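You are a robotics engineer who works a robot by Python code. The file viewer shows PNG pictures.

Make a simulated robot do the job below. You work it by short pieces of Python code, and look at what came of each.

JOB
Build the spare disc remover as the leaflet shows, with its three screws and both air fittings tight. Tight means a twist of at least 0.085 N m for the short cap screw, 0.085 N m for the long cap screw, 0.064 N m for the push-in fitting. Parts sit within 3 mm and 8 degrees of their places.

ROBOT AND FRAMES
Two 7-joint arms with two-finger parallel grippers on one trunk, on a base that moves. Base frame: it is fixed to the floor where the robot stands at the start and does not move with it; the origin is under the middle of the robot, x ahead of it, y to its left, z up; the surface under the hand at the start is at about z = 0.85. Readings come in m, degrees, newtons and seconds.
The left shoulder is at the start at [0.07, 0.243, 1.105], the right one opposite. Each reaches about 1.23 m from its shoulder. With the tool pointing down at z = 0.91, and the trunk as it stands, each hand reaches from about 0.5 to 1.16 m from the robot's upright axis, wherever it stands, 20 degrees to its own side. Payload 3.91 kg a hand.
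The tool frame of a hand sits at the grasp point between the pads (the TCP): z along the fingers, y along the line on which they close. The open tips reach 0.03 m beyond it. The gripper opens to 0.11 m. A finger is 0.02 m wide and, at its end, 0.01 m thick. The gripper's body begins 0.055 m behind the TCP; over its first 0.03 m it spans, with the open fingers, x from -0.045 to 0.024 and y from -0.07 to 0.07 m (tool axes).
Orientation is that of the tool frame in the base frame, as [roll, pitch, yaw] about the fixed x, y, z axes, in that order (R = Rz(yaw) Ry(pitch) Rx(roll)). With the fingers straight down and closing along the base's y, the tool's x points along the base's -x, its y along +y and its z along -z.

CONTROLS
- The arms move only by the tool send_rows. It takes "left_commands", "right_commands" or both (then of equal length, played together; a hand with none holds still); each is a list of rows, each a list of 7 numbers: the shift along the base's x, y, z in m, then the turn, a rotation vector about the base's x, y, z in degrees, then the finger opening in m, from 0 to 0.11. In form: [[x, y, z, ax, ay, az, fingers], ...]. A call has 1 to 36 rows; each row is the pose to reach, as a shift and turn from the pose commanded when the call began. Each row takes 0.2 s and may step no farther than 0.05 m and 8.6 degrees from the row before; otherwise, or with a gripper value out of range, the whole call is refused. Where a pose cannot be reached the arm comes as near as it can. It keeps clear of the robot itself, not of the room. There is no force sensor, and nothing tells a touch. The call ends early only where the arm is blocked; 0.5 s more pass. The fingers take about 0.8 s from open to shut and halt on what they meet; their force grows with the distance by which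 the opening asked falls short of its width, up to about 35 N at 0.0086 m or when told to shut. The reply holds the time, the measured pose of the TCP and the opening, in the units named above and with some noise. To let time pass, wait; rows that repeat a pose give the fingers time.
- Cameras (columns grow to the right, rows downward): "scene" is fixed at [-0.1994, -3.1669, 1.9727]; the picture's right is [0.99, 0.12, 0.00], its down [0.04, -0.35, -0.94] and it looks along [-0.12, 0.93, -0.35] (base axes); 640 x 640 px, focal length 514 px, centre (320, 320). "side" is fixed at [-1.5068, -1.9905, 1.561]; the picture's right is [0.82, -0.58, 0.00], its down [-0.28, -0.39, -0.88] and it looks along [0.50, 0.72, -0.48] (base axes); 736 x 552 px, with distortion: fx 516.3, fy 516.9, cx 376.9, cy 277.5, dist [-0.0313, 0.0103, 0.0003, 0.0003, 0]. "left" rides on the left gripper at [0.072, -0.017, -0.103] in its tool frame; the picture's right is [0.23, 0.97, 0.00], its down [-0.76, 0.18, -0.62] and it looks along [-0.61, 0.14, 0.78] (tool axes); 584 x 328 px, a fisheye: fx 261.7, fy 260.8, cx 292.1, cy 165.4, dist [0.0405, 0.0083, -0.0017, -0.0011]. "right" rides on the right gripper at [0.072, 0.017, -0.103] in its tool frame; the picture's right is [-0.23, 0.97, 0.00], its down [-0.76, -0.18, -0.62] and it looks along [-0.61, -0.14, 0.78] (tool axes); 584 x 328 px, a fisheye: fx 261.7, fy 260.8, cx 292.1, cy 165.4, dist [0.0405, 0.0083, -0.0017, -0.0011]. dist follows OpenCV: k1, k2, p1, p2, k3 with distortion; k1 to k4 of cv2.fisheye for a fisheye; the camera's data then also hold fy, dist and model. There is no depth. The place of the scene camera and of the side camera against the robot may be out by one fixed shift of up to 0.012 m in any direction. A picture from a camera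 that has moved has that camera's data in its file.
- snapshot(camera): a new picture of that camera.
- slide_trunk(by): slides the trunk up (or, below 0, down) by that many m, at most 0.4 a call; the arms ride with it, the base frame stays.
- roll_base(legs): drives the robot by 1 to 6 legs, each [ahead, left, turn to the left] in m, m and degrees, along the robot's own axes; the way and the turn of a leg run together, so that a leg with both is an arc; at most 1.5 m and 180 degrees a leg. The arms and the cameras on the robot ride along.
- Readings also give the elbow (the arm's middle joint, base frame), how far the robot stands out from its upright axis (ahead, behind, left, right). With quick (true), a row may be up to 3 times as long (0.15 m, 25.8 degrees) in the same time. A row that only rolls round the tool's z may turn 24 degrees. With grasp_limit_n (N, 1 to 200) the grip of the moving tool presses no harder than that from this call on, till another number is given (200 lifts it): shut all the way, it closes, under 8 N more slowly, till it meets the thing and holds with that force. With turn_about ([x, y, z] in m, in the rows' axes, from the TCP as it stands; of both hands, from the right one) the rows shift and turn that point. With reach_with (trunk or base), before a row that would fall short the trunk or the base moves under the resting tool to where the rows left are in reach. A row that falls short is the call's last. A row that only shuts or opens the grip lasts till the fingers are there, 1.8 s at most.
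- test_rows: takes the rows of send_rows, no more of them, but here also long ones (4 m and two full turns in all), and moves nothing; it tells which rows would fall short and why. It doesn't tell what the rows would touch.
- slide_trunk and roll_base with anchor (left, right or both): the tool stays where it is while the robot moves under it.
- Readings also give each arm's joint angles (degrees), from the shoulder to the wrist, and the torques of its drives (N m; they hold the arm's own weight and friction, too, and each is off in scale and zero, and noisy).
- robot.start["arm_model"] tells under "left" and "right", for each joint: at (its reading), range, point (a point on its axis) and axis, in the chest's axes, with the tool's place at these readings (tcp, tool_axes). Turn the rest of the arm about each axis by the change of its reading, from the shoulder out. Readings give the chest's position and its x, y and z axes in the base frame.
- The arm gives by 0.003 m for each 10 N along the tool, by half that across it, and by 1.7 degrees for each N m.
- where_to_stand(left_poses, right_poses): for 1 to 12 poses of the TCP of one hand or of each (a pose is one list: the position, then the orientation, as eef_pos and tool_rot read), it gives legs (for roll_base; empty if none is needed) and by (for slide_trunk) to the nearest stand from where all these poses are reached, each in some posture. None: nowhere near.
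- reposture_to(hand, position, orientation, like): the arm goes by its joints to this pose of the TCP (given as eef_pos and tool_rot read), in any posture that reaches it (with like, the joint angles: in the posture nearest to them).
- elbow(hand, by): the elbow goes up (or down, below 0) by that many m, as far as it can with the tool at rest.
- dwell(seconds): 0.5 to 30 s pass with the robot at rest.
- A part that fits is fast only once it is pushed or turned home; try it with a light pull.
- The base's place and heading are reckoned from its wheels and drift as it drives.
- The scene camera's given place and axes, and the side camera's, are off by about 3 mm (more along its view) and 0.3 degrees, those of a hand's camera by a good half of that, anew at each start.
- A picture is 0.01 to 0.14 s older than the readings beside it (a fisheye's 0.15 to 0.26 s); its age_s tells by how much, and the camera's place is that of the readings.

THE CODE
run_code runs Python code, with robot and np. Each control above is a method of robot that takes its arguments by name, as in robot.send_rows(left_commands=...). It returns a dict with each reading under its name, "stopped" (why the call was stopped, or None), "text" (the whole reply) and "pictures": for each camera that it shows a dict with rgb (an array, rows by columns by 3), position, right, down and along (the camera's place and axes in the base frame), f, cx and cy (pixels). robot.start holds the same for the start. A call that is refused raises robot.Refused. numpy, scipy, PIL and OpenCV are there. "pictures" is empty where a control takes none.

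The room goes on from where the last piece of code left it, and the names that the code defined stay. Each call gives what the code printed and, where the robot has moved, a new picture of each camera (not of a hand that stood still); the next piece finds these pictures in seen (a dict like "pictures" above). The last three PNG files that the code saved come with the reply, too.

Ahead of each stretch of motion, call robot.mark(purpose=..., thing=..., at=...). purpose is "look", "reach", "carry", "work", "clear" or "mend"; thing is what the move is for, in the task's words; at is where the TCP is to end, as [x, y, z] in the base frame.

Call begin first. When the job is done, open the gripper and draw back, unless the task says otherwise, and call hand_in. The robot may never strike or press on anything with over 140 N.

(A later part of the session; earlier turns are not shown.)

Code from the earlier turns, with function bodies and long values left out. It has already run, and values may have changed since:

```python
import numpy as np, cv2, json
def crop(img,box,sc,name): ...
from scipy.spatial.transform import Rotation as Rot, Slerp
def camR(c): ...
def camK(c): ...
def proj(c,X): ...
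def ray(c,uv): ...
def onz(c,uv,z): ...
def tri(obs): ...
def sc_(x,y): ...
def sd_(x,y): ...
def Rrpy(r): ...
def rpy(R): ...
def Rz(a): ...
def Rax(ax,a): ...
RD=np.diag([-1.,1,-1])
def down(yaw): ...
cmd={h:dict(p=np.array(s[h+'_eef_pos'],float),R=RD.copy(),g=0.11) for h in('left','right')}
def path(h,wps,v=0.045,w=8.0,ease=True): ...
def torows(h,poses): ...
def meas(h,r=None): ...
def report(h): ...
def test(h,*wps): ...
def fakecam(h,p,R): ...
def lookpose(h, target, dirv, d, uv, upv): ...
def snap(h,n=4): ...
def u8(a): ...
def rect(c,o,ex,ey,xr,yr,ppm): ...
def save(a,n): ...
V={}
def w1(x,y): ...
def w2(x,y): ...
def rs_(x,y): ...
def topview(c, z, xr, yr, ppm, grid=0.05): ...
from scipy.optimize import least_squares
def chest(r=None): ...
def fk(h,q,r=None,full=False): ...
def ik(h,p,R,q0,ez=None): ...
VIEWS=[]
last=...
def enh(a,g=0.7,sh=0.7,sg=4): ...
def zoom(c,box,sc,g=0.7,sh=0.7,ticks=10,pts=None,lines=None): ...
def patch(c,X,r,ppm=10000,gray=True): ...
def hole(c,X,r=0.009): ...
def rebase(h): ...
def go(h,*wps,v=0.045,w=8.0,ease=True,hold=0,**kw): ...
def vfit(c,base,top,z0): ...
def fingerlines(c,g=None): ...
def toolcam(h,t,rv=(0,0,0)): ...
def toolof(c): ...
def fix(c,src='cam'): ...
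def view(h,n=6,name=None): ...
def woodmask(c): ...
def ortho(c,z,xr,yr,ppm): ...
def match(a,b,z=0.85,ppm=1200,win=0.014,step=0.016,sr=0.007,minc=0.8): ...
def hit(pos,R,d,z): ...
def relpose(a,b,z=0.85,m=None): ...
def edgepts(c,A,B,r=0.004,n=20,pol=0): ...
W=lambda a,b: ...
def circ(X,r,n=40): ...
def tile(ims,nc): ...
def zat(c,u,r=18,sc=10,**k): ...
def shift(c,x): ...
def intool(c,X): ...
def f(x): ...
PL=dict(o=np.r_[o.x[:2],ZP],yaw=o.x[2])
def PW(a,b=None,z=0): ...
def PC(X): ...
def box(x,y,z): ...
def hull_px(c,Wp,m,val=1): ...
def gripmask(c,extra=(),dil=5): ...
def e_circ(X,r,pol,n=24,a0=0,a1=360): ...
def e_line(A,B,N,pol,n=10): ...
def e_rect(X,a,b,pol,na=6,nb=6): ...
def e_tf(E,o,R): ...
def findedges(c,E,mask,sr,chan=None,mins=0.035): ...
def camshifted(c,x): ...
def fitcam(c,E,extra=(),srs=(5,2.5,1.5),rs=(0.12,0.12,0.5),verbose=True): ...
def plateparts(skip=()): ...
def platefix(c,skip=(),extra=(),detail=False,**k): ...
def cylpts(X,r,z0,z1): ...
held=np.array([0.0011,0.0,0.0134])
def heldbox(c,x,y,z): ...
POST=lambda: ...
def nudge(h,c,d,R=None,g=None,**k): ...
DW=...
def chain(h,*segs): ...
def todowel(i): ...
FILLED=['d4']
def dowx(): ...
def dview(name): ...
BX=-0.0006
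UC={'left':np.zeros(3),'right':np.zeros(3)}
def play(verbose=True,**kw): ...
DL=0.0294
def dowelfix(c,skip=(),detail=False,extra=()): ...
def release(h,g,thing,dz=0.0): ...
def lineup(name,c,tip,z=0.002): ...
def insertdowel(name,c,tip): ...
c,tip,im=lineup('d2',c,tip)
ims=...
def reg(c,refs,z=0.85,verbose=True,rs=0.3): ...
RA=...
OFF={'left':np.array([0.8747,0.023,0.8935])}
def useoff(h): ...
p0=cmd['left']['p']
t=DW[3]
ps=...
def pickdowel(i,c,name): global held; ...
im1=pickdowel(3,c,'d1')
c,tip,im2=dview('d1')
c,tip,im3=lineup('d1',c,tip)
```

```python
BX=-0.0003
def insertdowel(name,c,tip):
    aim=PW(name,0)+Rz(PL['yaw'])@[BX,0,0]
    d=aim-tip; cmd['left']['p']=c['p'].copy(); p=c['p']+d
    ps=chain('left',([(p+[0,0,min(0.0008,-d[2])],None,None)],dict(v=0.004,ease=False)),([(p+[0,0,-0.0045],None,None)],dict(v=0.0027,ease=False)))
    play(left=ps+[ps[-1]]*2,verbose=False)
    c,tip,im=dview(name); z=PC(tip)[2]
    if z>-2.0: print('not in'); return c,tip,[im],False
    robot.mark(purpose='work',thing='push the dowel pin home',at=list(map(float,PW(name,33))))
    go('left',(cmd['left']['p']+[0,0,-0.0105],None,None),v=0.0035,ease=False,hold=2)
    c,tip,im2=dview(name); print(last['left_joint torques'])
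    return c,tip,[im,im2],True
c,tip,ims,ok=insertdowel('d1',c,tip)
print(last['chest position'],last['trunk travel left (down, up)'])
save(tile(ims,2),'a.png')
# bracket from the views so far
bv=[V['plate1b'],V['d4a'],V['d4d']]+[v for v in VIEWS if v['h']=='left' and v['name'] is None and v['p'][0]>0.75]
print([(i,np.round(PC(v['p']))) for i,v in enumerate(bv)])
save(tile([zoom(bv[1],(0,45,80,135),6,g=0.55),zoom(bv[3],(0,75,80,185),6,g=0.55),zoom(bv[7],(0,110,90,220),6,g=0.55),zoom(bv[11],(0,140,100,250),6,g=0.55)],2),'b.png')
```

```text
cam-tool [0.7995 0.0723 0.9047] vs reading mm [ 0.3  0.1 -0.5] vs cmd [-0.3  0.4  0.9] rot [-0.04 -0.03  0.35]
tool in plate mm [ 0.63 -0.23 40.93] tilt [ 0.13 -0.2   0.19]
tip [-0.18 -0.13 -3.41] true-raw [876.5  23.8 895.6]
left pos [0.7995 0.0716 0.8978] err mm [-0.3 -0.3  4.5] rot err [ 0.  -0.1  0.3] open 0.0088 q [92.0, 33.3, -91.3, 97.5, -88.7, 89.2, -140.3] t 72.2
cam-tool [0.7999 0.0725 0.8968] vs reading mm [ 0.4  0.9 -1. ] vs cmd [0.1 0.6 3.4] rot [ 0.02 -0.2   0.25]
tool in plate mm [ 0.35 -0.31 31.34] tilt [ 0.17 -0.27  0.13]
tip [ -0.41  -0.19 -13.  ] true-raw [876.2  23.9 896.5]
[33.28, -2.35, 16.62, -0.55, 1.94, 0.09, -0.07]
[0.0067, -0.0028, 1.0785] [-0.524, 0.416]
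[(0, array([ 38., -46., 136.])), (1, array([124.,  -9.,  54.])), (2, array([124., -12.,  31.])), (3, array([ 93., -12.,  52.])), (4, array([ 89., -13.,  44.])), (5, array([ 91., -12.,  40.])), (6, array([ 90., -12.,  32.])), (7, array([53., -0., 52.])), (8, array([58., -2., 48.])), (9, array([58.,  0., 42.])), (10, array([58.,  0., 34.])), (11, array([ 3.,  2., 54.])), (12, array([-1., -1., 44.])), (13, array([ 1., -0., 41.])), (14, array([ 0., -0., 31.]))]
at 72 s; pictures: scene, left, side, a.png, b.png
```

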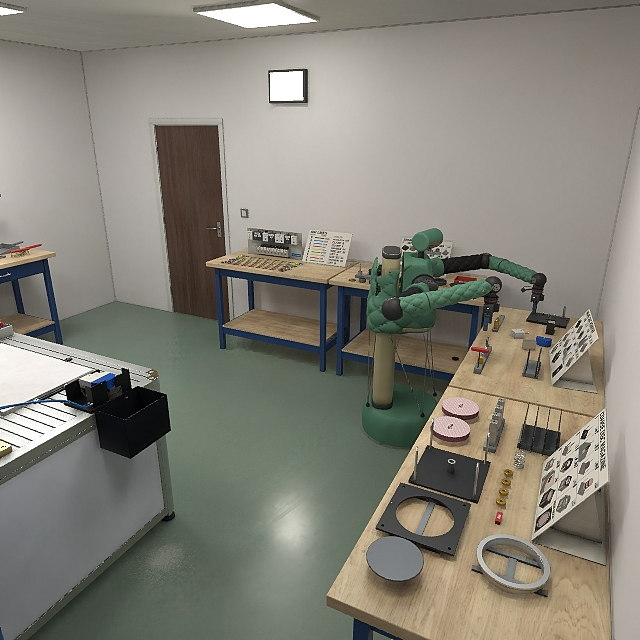

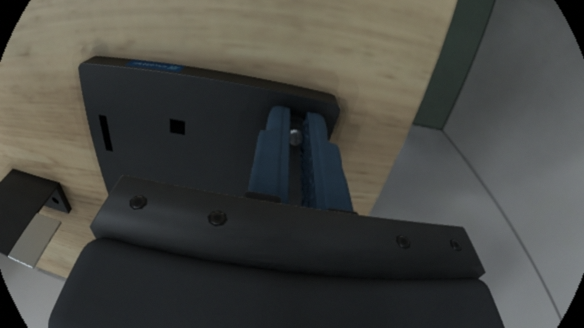

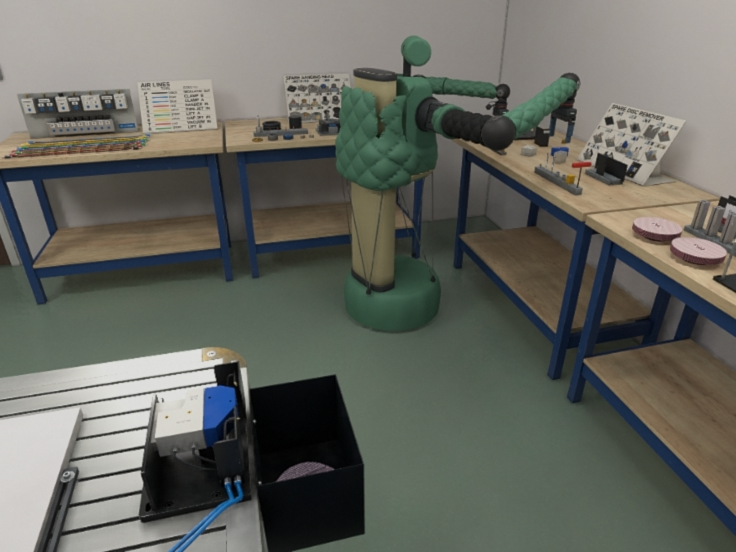

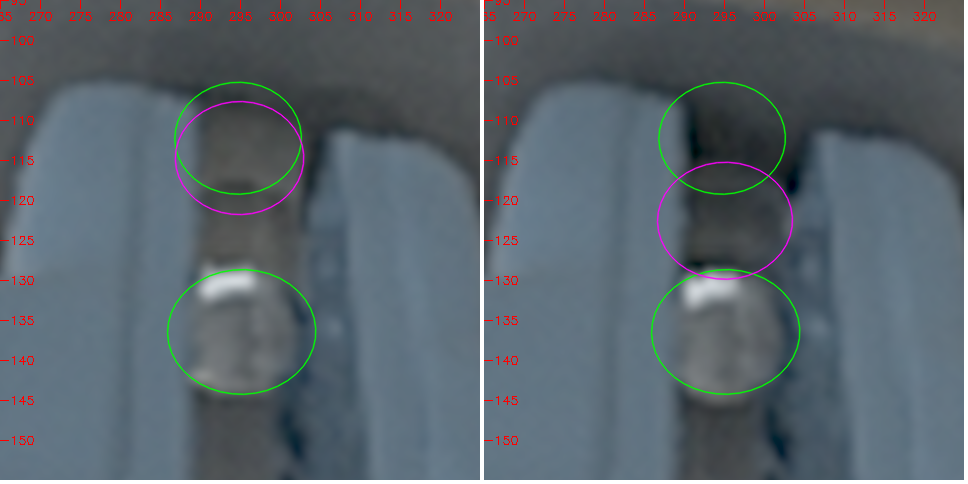

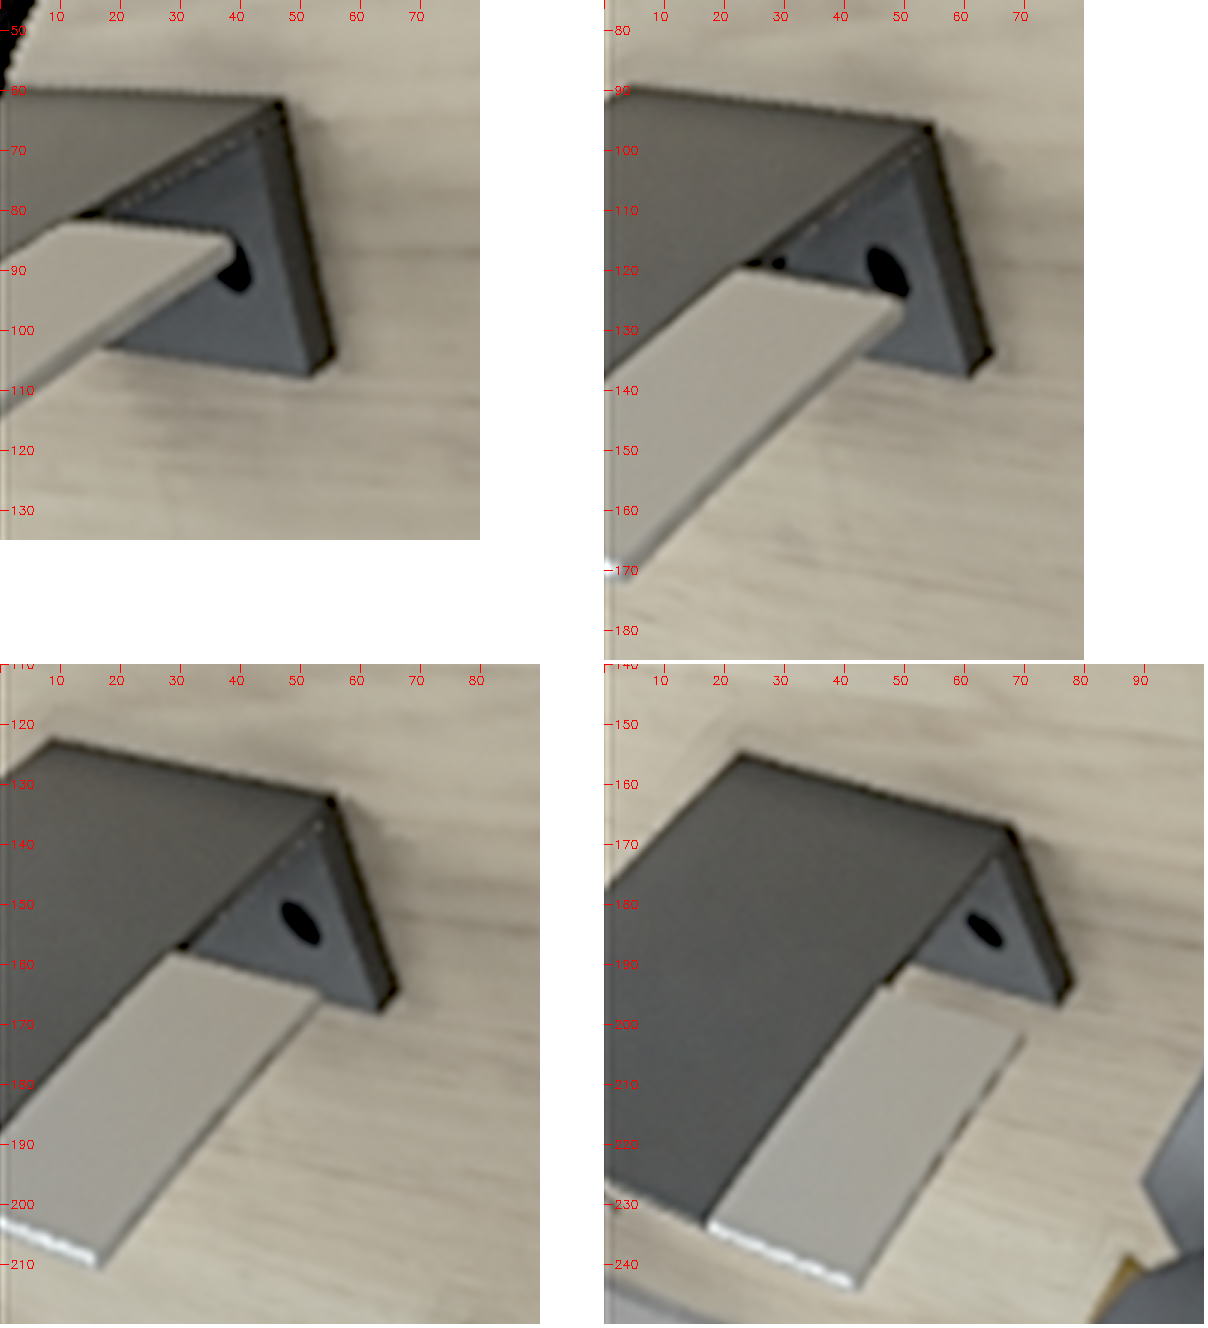

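```python
F={'A bottom outer blade end':{0:(132.7,109.7),1:(47,61.5),3:(54.7,95.5),7:(55.7,131.7),11:(68,166.7)},
'foot far bottom':{1:(56,103.8),3:(65,133.7),7:(66.5,164),11:(78.5,193.5)},
'foot far top':{1:(51.5,108),3:(61,138),7:(63.3,168.5),11:(76,197.5)},
'B bottom corner':{0:(82,102),3:(4,89.3),7:(9,122.3),11:(22.8,154.5)},
'hole':{3:(47.3,120.3),7:(50,153.2),11:(63.5,184.5)},
'blade top':{7:(16.3,210.8),11:(42,244.3),3:(4,171.8)},
'blade bottom':{7:(53.8,164.7),11:(70,202),3:(50.5,125.5)},
'junction top':{0:(89.3,156.3),11:(17.3,232.5)}}
BR={}
for k,o in F.items():
    X,e=tri([(bv[i],u) for i,u in o.items()]); BR[k]=X; print(k,X,np.abs(e).max())
zt=BR['junction top'][2]; print(onz(bv[0],[(33,144.3),(45.5,174.7)],zt))
d=BR['A bottom outer blade end']-BR['B bottom corner']; print(np.linalg.norm(d),np.degrees(np.arctan2(d[1],d[0])))
```

```text
A bottom outer blade end [ 0.8164 -0.181   0.8483] 0.4
foot far bottom [ 0.8533 -0.1955  0.8502] 0.2
foot far top [ 0.854  -0.1964  0.8564] 0.2
B bottom corner [ 0.7834 -0.2532  0.8473] 0.5
hole [ 0.8327 -0.1997  0.8564] 0.1
blade top [ 0.8316 -0.1502  0.943 ] 0.5
blade bottom [ 0.8303 -0.1478  0.8927] 0.5
junction top [ 0.817  -0.1807  0.9417] 0.1
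[[ 0.7842 -0.2534  0.9417]
 [ 0.8226 -0.2713  0.9417]]
0.07936190675845006 65.4274038462991
at 72 s; pictures: none, as the robot has not moved
```

```python
release('left',0.02,'fourth dowel pin',0.002); FILLED.append('d1')
OFF['left']=np.array([0.876,0.0235,0.8945]); useoff('left'); p0=cmd['left']['p']
BK=dict(yaw=65.4); BK['o']=BR['hole']*[1,1,0]+[0,0,0.85]-Rz(65.4)@[0.056,0,0]
def BW(a,b,z): return BK['o']+Rz(BK['yaw'])@np.array([a,b,z])*1e-3
def BC(X): return (np.array(X)-BK['o'])@Rz(BK['yaw'])*1e3
t=BW(42,21,145)
robot.mark(purpose='reach',thing='blade bracket',at=list(map(float,BW(24,21,97))))
ps=chain('left',([(p0+[0,0,0.024],None,None)],dict(v=0.012,ease=False)),([(p0+[0,-0.02,0.075],down(-15),None),(p0+[0,-0.10,0.11],down(15),None),(t,down(65.4),0.03)],dict(v=0.045)))
play(left=ps+[ps[-1]]*2)
c=view('left',6,'bk1')
PV=[v for v in bv]
reg(c,[bv[0],bv[1],bv[3],bv[7],bv[11]])
save(zoom(c,(190,0,370,190),7,g=0.5,ticks=10,pts=[BW(0,0,6),BW(28,0,6),BW(56,0,6),BW(66,22.6,92),BW(-13.4,22.6,92),BW(-13.4,-18,92)]),'a.png')
```

```text
left pos [ 0.8091 -0.2034  0.9964] err mm [1.4 0.3 1.4] rot err [0.2 0.2 0.1] open 0.0296 q [100.2, 5.9, -91.5, 76.6, -80.3, 91.7, -43.7] t 76.7
cam-tool [ 0.81   -0.2034  0.9958] vs reading mm [ 0.9 -0.  -0.6] vs cmd [2.3 0.2 0.8] rot [0.21 0.06 0.15]
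reg [-2.36 -0.72 -2.16  1.07 -0.59 -0.26] sd [0.72 0.54 0.63] n 47 rms 2.35 tool [ 0.8091 -0.2023  0.9952] true-raw [877.3  24.9 894.7]
at 77 s; pictures: scene, left, side, a.png
```

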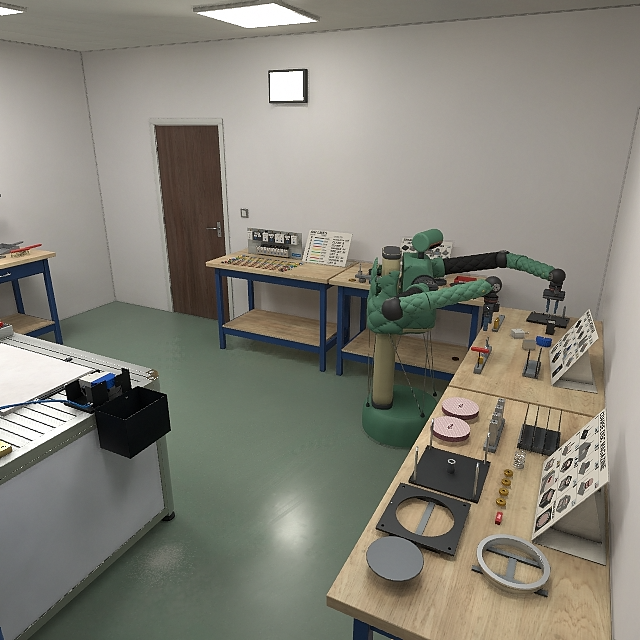

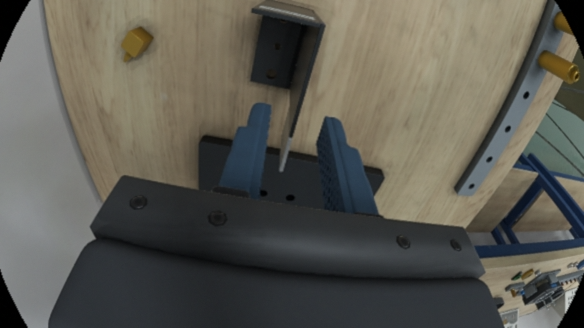

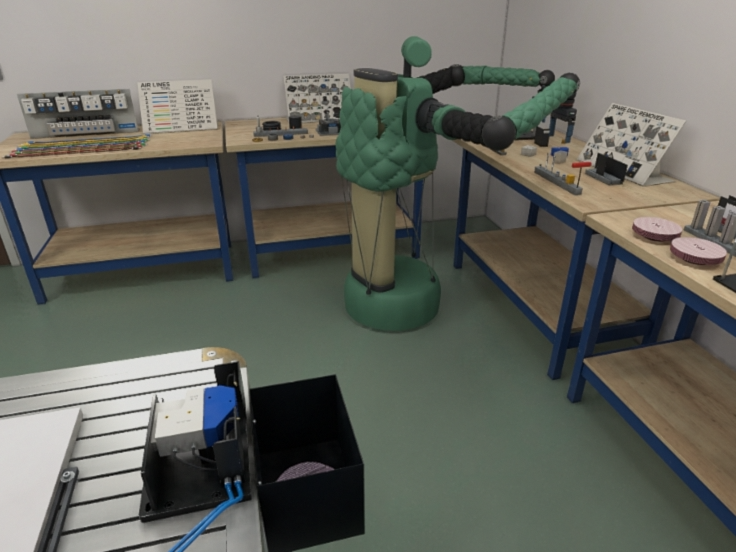

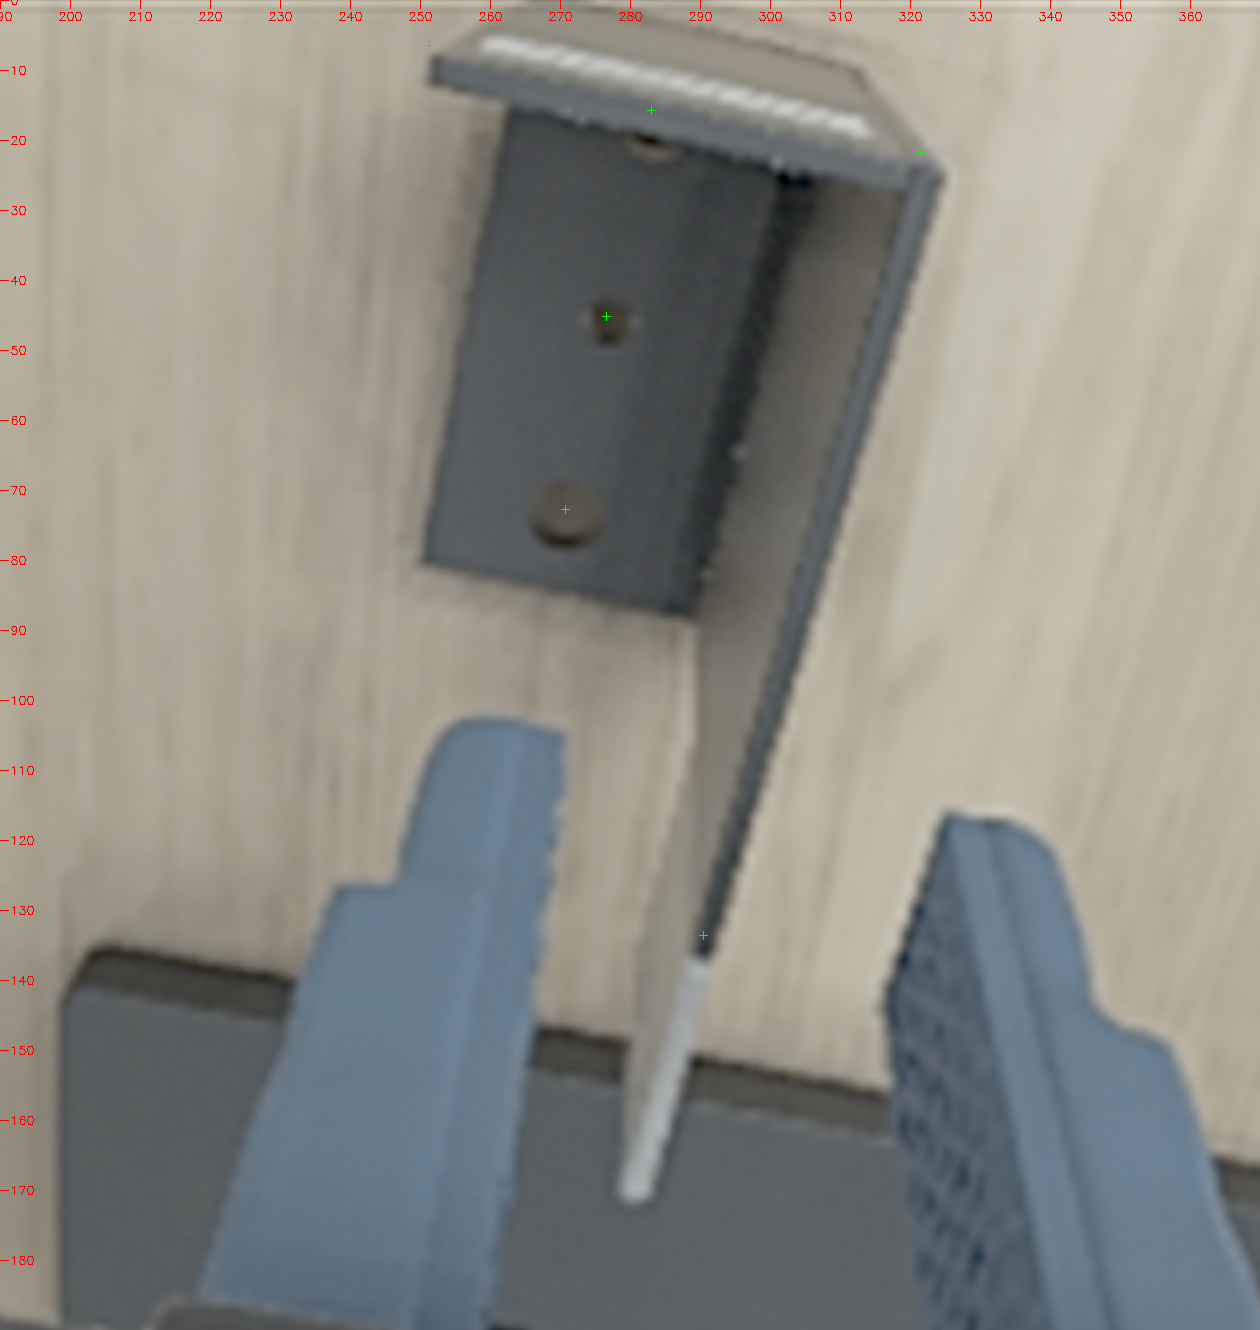

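```python
c=fix(V['bk1'])
# dims mm: x0,x1,y0,y1,H,tw,tf,xb,zb
obsB=[('bk',lambda d:(28,0,d[6]),(276.7,46)),('bk',lambda d:(56,0,d[6]),(271,73.3)),
('bk',lambda d:(d[0],d[2],d[4]),(251.7,8.2)),('bk',lambda d:(d[0]+d[5],d[2],d[4]),(251.3,11.9)),('bk',lambda d:(d[0],d[3],d[4]),(325,24.0)),('bk',lambda d:(d[0]+d[5],d[3]-d[5],d[4]),(319.3,27.5)),
('bk',lambda d:(d[1],d[3]-d[5]/2,d[4]),(290.1,137.1)),('bk',lambda d:(d[7],d[3]-d[5]/2,d[4]),(280.7,171.5)),('bk',lambda d:(d[1],d[2],d[6]),(250.3,80.3)),('bk',lambda d:(d[1],d[3]-d[5],d[6]),(289.5,88.7)),('bk',lambda d:(d[0],d[3],0),(312.3,9.3))]
mp={'A bottom outer blade end':lambda d:(d[1],d[3],0),'foot far bottom':lambda d:(d[1],d[2],0),'foot far top':lambda d:(d[1],d[2],d[6]),'B bottom corner':lambda d:(d[0],d[3],0),'hole':lambda d:(56,0,d[6]),'blade top':lambda d:(d[7],d[3]-d[5],d[4]),'junction top':lambda d:(d[1],d[3],d[4])}
for k,fn in mp.items():
    for i,u in F[k].items(): obsB.append((i,fn,u))
obsB+=[(0,lambda d:(d[0],d[3],d[4]),(33,144.3)),(0,lambda d:(d[0],d[2],d[4]),(45.3,174.7))]
def f(x):
    cb=camshifted(c,x[:6]); o=np.array([x[6],x[7],x[8]])*1e-3; R=Rz(x[9]); d=x[10:]
    return np.r_[np.concatenate([(proj(cb if i=='bk' else bv[i],o+R@np.array(fn(d))*1e-3)[0]-u)/(0.35 if i=='bk' else 0.7) for i,fn,u in obsB]),x[:3]/3,x[3:6]/0.25,(x[8]-850)/1]
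o=least_squares(f,np.r_[np.zeros(6),BK['o']*1e3,65.4,-13.4,66,-18,22.6,92,3,6,100],loss='soft_l1'); print(o.x,np.round(np.abs(o.fun).max(),1),np.round(np.sqrt(np.diag(np.linalg.inv(o.jac.T@o.jac))),2))
shift(c,o.x[:6]); BK=dict(o=o.x[6:9]*1e-3,yaw=o.x[9]); BD=o.x[10:]; print(BC(c['p']),(c['p']-UC['left'])*1e3)
```

```text
[   0.6907    2.0997   -4.397     0.2942   -0.0612    0.0437  809.3559 -251.0091  848.8742   65.3073  -11.1367   67.4595  -18.0475   23.3465   93.8075
    2.4041    6.9216   99.9806] 1.5 [0.58 1.17 1.08 0.18 0.14 0.2  0.39 0.92 0.63 0.22 0.47 0.42 0.34 0.34 0.47 0.19 0.44 0.62]
[ 46.2062  19.7019 142.8835] [879.0153  26.3722 891.2577]
at 77 s; pictures: none, as the robot has not moved
```

```python
def seg(A,B,N,pol=0,n=10):
    A=np.array(A,float)*1e-3;B=np.array(B,float)*1e-3; T=(B-A)/np.linalg.norm(B-A)
    return np.c_[e_line(A,B,N,pol,n),np.tile(T,(n,1))]
def ecirc(X,r,pol=0,n=24,a0=0,a1=360):
    E=e_circ(np.array(X,float)*1e-3,r*1e-3,pol,n,a0,a1); return np.c_[E,np.cross(E[:,3:6],[0,0,1.])]
def etf(E,o,R): return np.c_[o+E[:,:3]@R.T,E[:,3:6]@R.T,E[:,6],E[:,7:10]@R.T]
def fitobj(c,E,o,R,mask=None,srs=(5,2.5,1.5),sig=(5,5,5,1,1,3),chan=None,mins=0.035,piv=(0,0,0)):
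    """pose of an object (o,R) from edges; sig: priors, mm and deg in the object's axes about piv (mm)"""
    mask=gripmask(c) if mask is None else mask; x=np.zeros(6); sig=np.array(sig,float); pv=np.array(piv)*1e-3
    def pose(x):
        Q=R@Rot.from_rotvec(np.radians(x[3:])).as_matrix(); return o+R@(x[:3]*1e-3+pv)-Q@pv,Q
    for sr in srs:
        u,n,ok,st=findedges(c,etf(E,*pose(x)),mask,sr,chan,mins)
        def f(x):
            oo,Q=pose(x); return ((proj(c,oo+E[ok,:3]@Q.T)-u[ok])*n[ok]).sum(1)/0.35
        def g(x):
            r=f(x); return np.r_[np.sign(r)*np.sqrt(np.log1p(r*r)),x/sig]
        s_=least_squares(g,x); x=s_.x
    sd=np.sqrt(np.diag(np.linalg.inv(s_.jac.T@s_.jac))); r=f(x)*0.35
    print('obj',np.round(x,2),'sd',np.round(sd,2),'n',ok.sum(),'/',len(E),'med',round(float(np.median(np.abs(r))),2),'out',(np.abs(r)>0.8).sum())
    c['ep']=u[ok]; return pose(x)
def wire(segs,o,R): return [o+np.linspace(np.array(a,float),np.array(b,float),8)*1e-3@R.T for a,b in segs]
def prism(poly,z0,z1):
    S=[]
    for a,b in zip(poly,poly[1:]+poly[:1]): S+=[((*a,z1),(*b,z1)),((*a,z0),(*b,z0)),((*a,z0),(*a,z1))]
    return S
x0,x1,y0,y1,Hb,tw,tf,xb=BD
BKW=[((x0,y0,Hb),(x0,y1,Hb)),((x0,y1,Hb),(xb,y1,Hb)),((xb,y1,Hb),(xb,y1-tw,Hb)),((x0+tw,y1-tw,Hb),(xb,y1-tw,Hb)),((x0+tw,y0,Hb),(x0+tw,y1-tw,Hb)),((x0,y0,Hb),(x0,y0,0)),((x0,y1,Hb),(x0,y1,0)),((x0,y0,0),(x0,y1,0)),((x0,y0,tf),(x1,y0,tf)),((x1,y0,tf),(x1,y1,tf))]
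def bkdraw(o,R): return wire(BKW,o,R)+[o+circ((a*1e-3,0,tf*1e-3),r)@R.T for a,r in((0,.005),(28,.003),(56,.005))]
t=BW(24,y1-tw/2,Hb+6)
cmd['left']['p']=UC['left']+np.array([0.8775,0.0250,0.8935])
go('left',(t+[0,0,0.025],down(BK['yaw']),0.022),(t,None,0.018),v=0.015,hold=2)
c=view('left',6,'bk2'); reg(c,[V['bk1']],0.849); print(BC(c['p']))
save(zoom(c,(190,20,370,210),7,g=0.5,ticks=10,lines=[bkdraw(BK['o'],Rz(BK['yaw']))]),'a.png')
```

```text
left pos [ 0.797  -0.2213  0.9495] err mm [-2.3 -1.3  0.8] rot err [0.2 0.2 0.2] open 0.0185 q [97.9, 4.7, -93.5, 77.8, -81.9, 88.7, -41.7] t 78.1
cam-tool [ 0.7963 -0.2229  0.95  ] vs reading mm [-0.7 -1.6  0.5] vs cmd [-2.9 -2.9  1.4] rot [0.19 0.01 0.23]
reg [ 1.86  2.71 -4.35  0.2   0.16 -0.06] sd [0.04 0.04 0.02] n 173 rms 0.82 tool [ 0.798  -0.2198  0.9459] true-raw [876.2  25.1 890.7]
[23.5748 23.3694 97.0354]
at 78 s; pictures: scene, left, side, a.png
```

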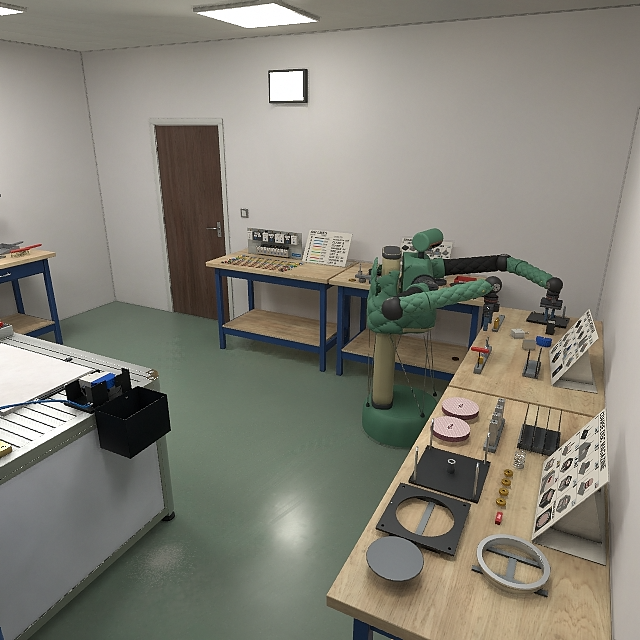

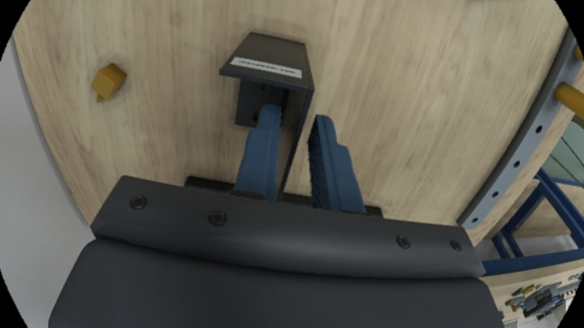

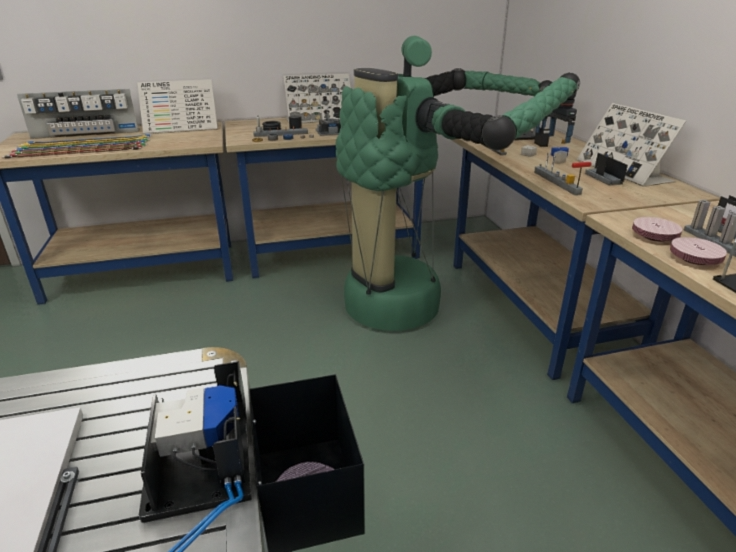

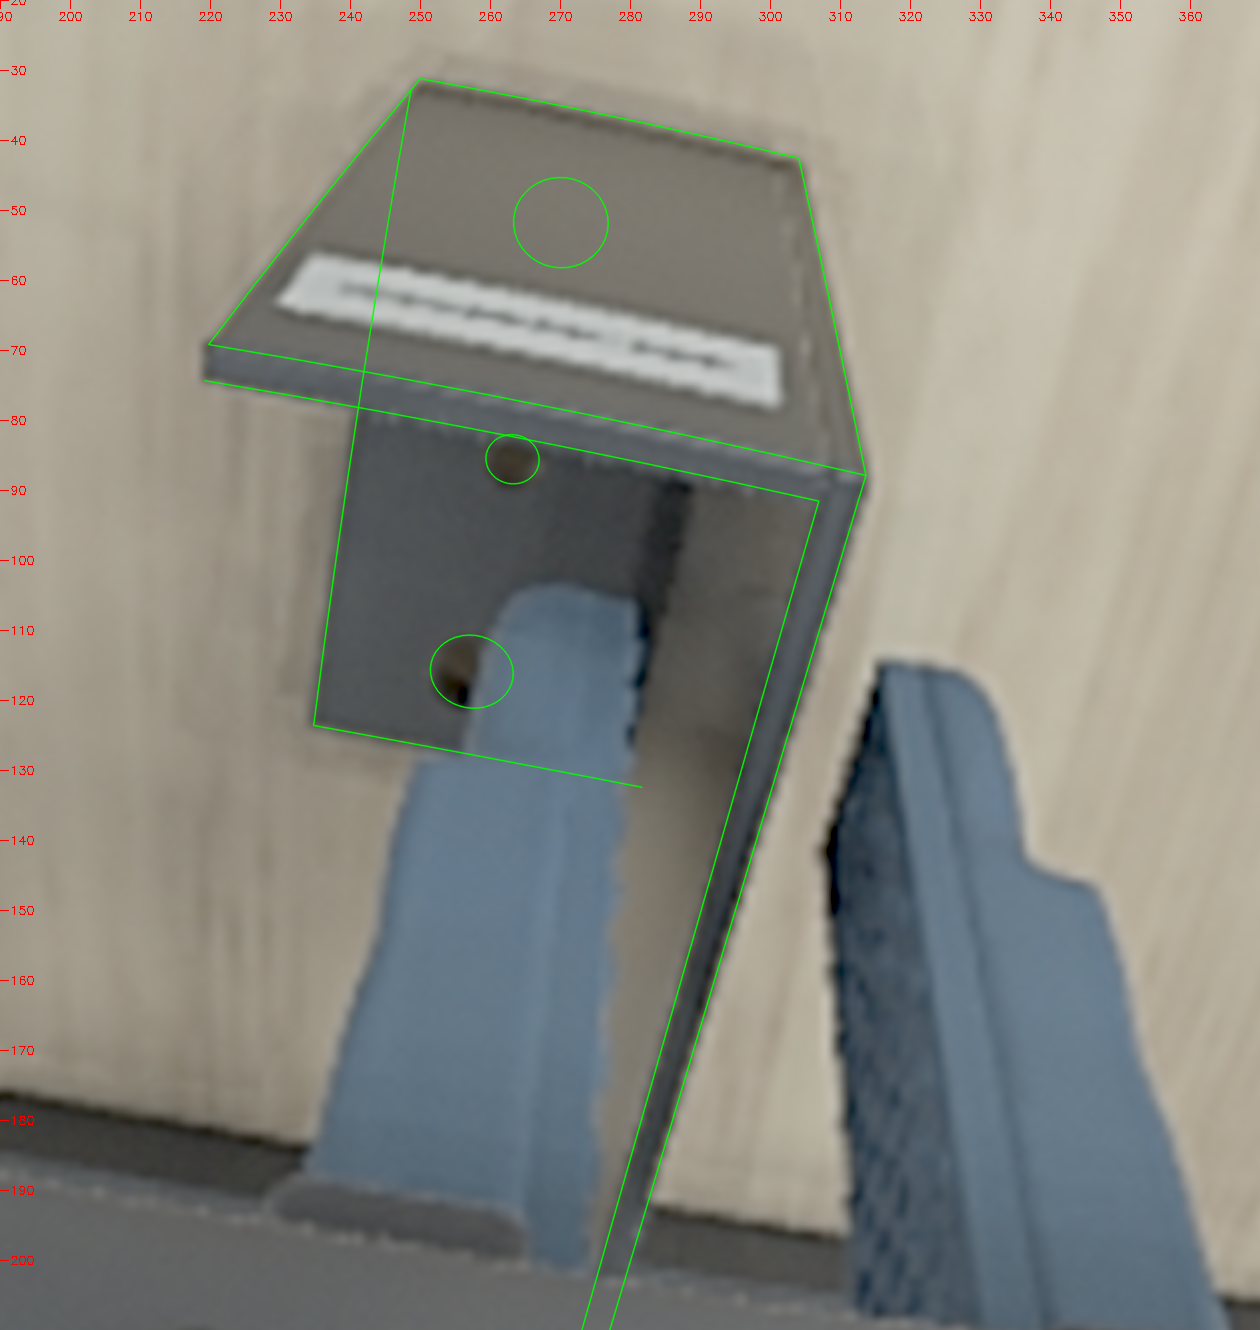

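```python
go('left',(cmd['left']['p']+Rz(BK['yaw'])@[0,-0.0009,0],None,0.008),(None,None,0.0),hold=3,grasp_limit_n=200)
c=view('left',6,'bk3'); reg(c,[V['bk1'],V['bk2']],0.849); print(BC(c['p']))
EB=np.vstack([seg((x0,y0,0),(x0,y0,Hb),(0,-1,0),0,14),seg((x0,y1,0),(x0,y1,Hb),(0,1,0),0,14),seg((x0,y0,0),(x0,y1,0),(-1,0,0),0,12),seg((x0,y1,Hb),(10,y1,Hb),(0,1,0),0,8),seg((30,y0,tf),(x1,y0,tf),(0,-1,0),0,10),seg((x1,y0,tf),(x1,-5,tf),(1,0,0),0,5),seg((x0,y0,Hb),(x0,y1,Hb),(-1,0,0),0,12),seg((x0+tw,y0,Hb),(x0+tw,-10,Hb),(1,0,0),0,5)])
print('before:'); ob_,Rb_=fitobj(V['bk2'],EB,BK['o'],Rz(BK['yaw']),piv=(24,22,80),srs=(2,1.5))
ob,Rb=fitobj(c,EB,BK['o'],Rz(BK['yaw']),piv=(24,22,80),srs=(4,2,1.5))
HO=(intool(c,ob),c['M'].T@Rb); print(HO[0]*1e3,np.degrees(Rot.from_matrix(RD@HO[1]).as_rotvec()))
save(zoom(c,(200,20,340,150),7,g=0.5,ticks=10,lines=[bkdraw(ob,Rb)]),'a.png')
```

```text
left pos [ 0.7976 -0.2223  0.9497] err mm [-2.5 -2.   1. ] rot err [0.2 0.2 0.2] open 0.0027 q [97.9, 4.7, -93.5, 77.6, -81.9, 88.7, -41.9] t 79.3
cam-tool [ 0.7974 -0.2218  0.9498] vs reading mm [-0.2  0.5  0.1] vs cmd [-2.7 -1.4  1.2] rot [0.22 0.12 0.12]
reg [ 1.87  1.67 -4.03  0.16  0.05 -0.  ] sd [0.02 0.02 0.01] n 389 rms 0.81 tool [ 0.7992 -0.2198  0.946 ] true-raw [876.6  25.5 890.8]
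[24.0948 22.3103 97.143 ]
before:
obj [-0.07 -0.22  2.08  0.1  -0.   -0.66] sd [0.1  0.07 0.29 0.08 0.06 0.13] n 75 / 80 med 0.12 out 0
obj [ 0.02 -0.6   1.98  0.1   0.08 -0.  ] sd [0.09 0.08 0.24 0.08 0.05 0.13] n 74 / 80 med 0.11 out 0
[ 24.6948 -23.2375  94.9255] [-0.212   0.3591 -0.1181]
at 79 s; pictures: scene, left, side, a.png
```

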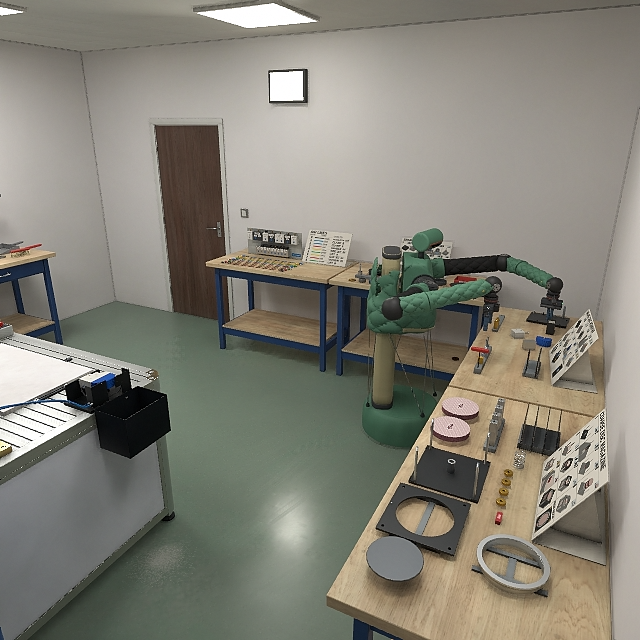

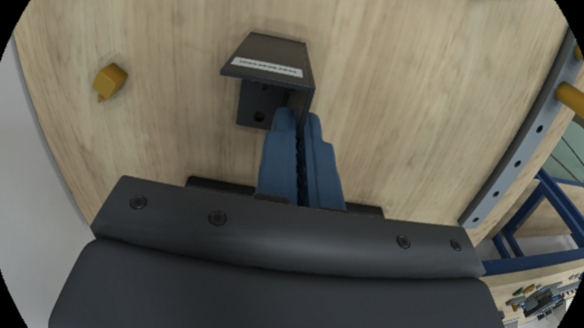

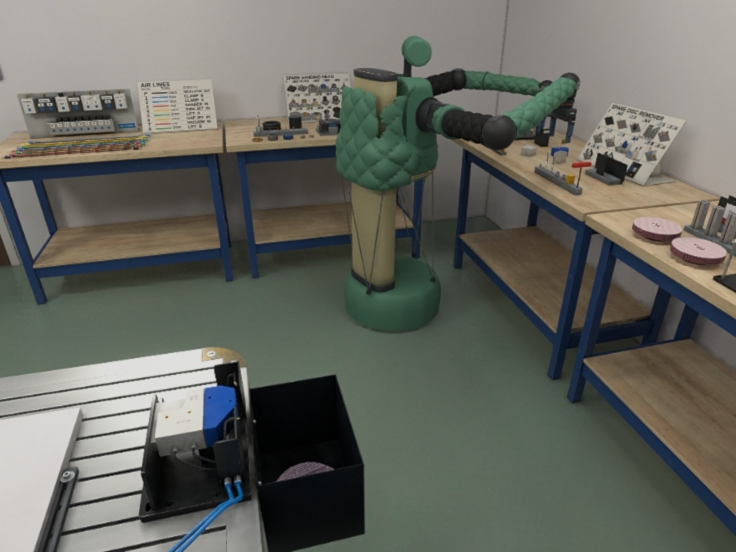

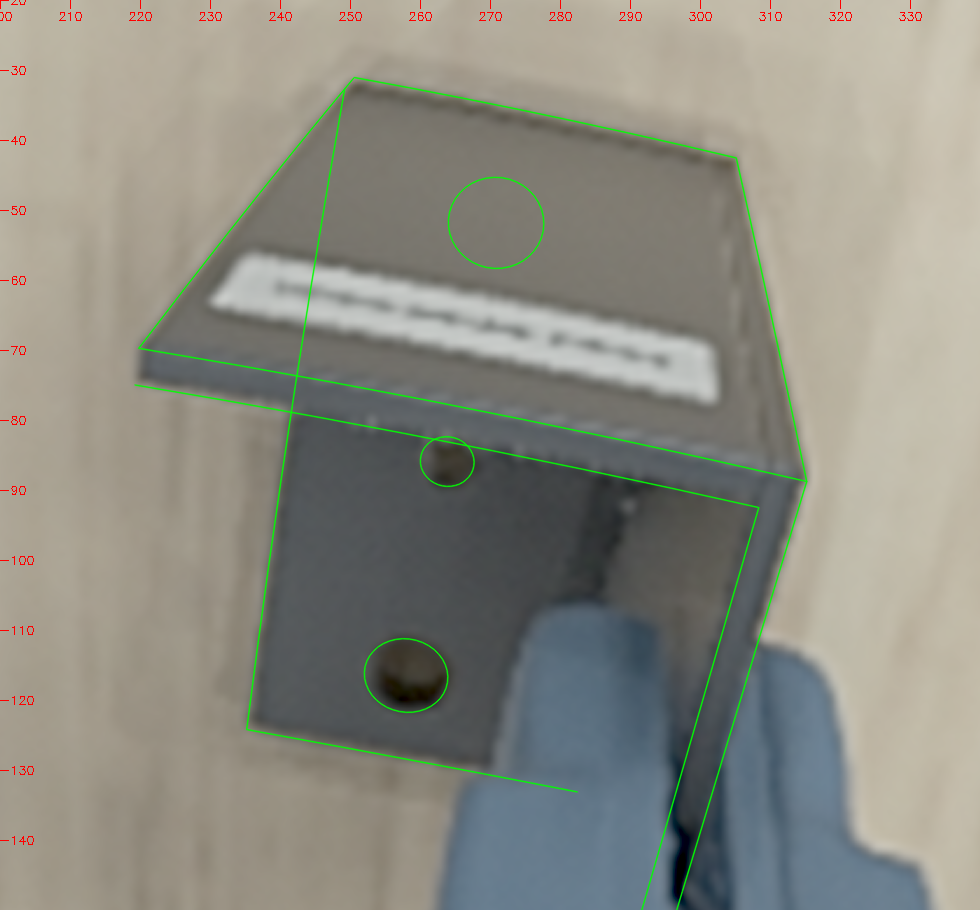

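```python
y0,y1=-18.3,23.6
EB=np.vstack([seg((x0,y0,0),(x0,y0,Hb),(0,-1,0),0,14),seg((x0,y1,0),(x0,y1,Hb),(0,1,0),0,14),seg((x0-.3,y0,0),(x0-.3,y1,0),(-1,0,0),0,12),seg((x0,y1,Hb),(10,y1,Hb),(0,1,0),0,8),seg((30,y0,tf),(x1,y0,tf),(0,-1,0),0,10),seg((x1+.3,y0,tf),(x1+.3,-5,tf),(1,0,0),0,5),seg((x0,y0,Hb),(x0,y1,Hb),(-1,0,0),0,12),seg((x0+tw,y0,Hb),(x0+tw,-10,Hb),(1,0,0),0,5),ecirc((56,0,tf),5.1,1,24)])
ob,Rb=fitobj(c,EB,BK['o'],Rz(BK['yaw']),piv=(24,22,80),srs=(3,1.5),sig=(3,3,.1,.3,.3,2))
HO=(intool(c,ob),c['M'].T@Rb); print(HO[0]*1e3,np.degrees(Rot.from_matrix(RD@HO[1]).as_rotvec()))
def toolfor(o,R,HO):
    M=R@HO[1].T; return o-M@HO[0],M
useoff('left'); p0=cmd['left']['p']
tg,Rt=toolfor(PW(0,0,25),Rz(PL['yaw']),HO); Rt=down(PL['yaw']); print(tg)
robot.mark(purpose='carry',thing='blade bracket onto its two dowel pins',at=list(map(float,tg-[0,0,.025])))
ps=chain('left',([(p0+[0,0,0.02],None,None)],dict(v=0.01,ease=False)),([(p0+[-0.005,0.02,0.055],down(55),None),(tg+[-0.02,-0.05,0.022],down(-10),None),(tg+[0,0,0.012],Rt,None)],dict(v=0.035,w=7)),([(tg,Rt,None)],dict(v=0.006,ease=False)))
play(left=ps+[ps[-1]]*2)
c=view('left',6,'bk4')
def bkmask(c):
    o=c['p']+c['M']@HO[0]; R=c['M']@HO[1]
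    return [o+box((x0-1,x0+4),(y0,y1),(0,Hb))*1e-3@R.T,o+box((x0,x1),(y0,y1),(0,tf))*1e-3@R.T,o+box((x0,xb),(y1-3,y1),(0,Hb))*1e-3@R.T]
platefix(c,skip=FILLED,extra=bkmask(c)+dowx()+[POST()],detail=True,rs=(.3,.3,1))
o_,R_=c['p']+c['M']@HO[0],c['M']@HO[1]
print('holes',PC(o_),PC(o_+R_@[.056,0,0]))
save(zoom(c,(130,0,370,200),6,g=0.5,ticks=10,lines=[bkdraw(o_,R_),[circ(PW(n,17.4),.005) for n in FILLED]]),'a.png')
```

```text
obj [ 0.62 -0.48  0.08  0.03  0.1   0.21] sd [0.07 0.08 0.09 0.08 0.04 0.11] n 95 / 104 med 0.21 out 4
[ 24.0469 -23.3274  96.793 ] [-0.287   0.3752  0.0949]
[0.8302 0.083  0.9861]
left pos [0.8319 0.0826 0.9846] err mm [ 1.7 -0.4 -1.5] rot err [ 0.3 -0.   0.2] open 0.0026 q [97.0, 32.1, -88.7, 92.0, -84.3, 94.7, -144.4] t 83.8
cam-tool [0.8315 0.0826 0.9851] vs reading mm [-0.4 -0.   0.5] vs cmd [ 1.4 -0.4 -1. ] rot [ 0.31 -0.04  0.3 ]
fit [-2.45  1.57 -1.57  0.11 -0.43 -0.11] sd [0.84 0.69 0.93 0.21 0.18 0.1 ] n 138 med 0.19 out 0
  s1 24 0.19 0.08;  s2 24 0.21 0.11;  sq 16 0.02 0.1;  slotA 24 0.0 0.2;  slotB 24 -0.09 0.12;  R 26 -0.2 0.08;
tool in plate mm [ 22.66  23.74 120.05] tilt [ 0.58 -0.26  0.19]
holes [-0.8813  1.3045 22.9228] [55.1179  1.584  22.8074]
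at 84 s; pictures: scene, left, side, a.png
```

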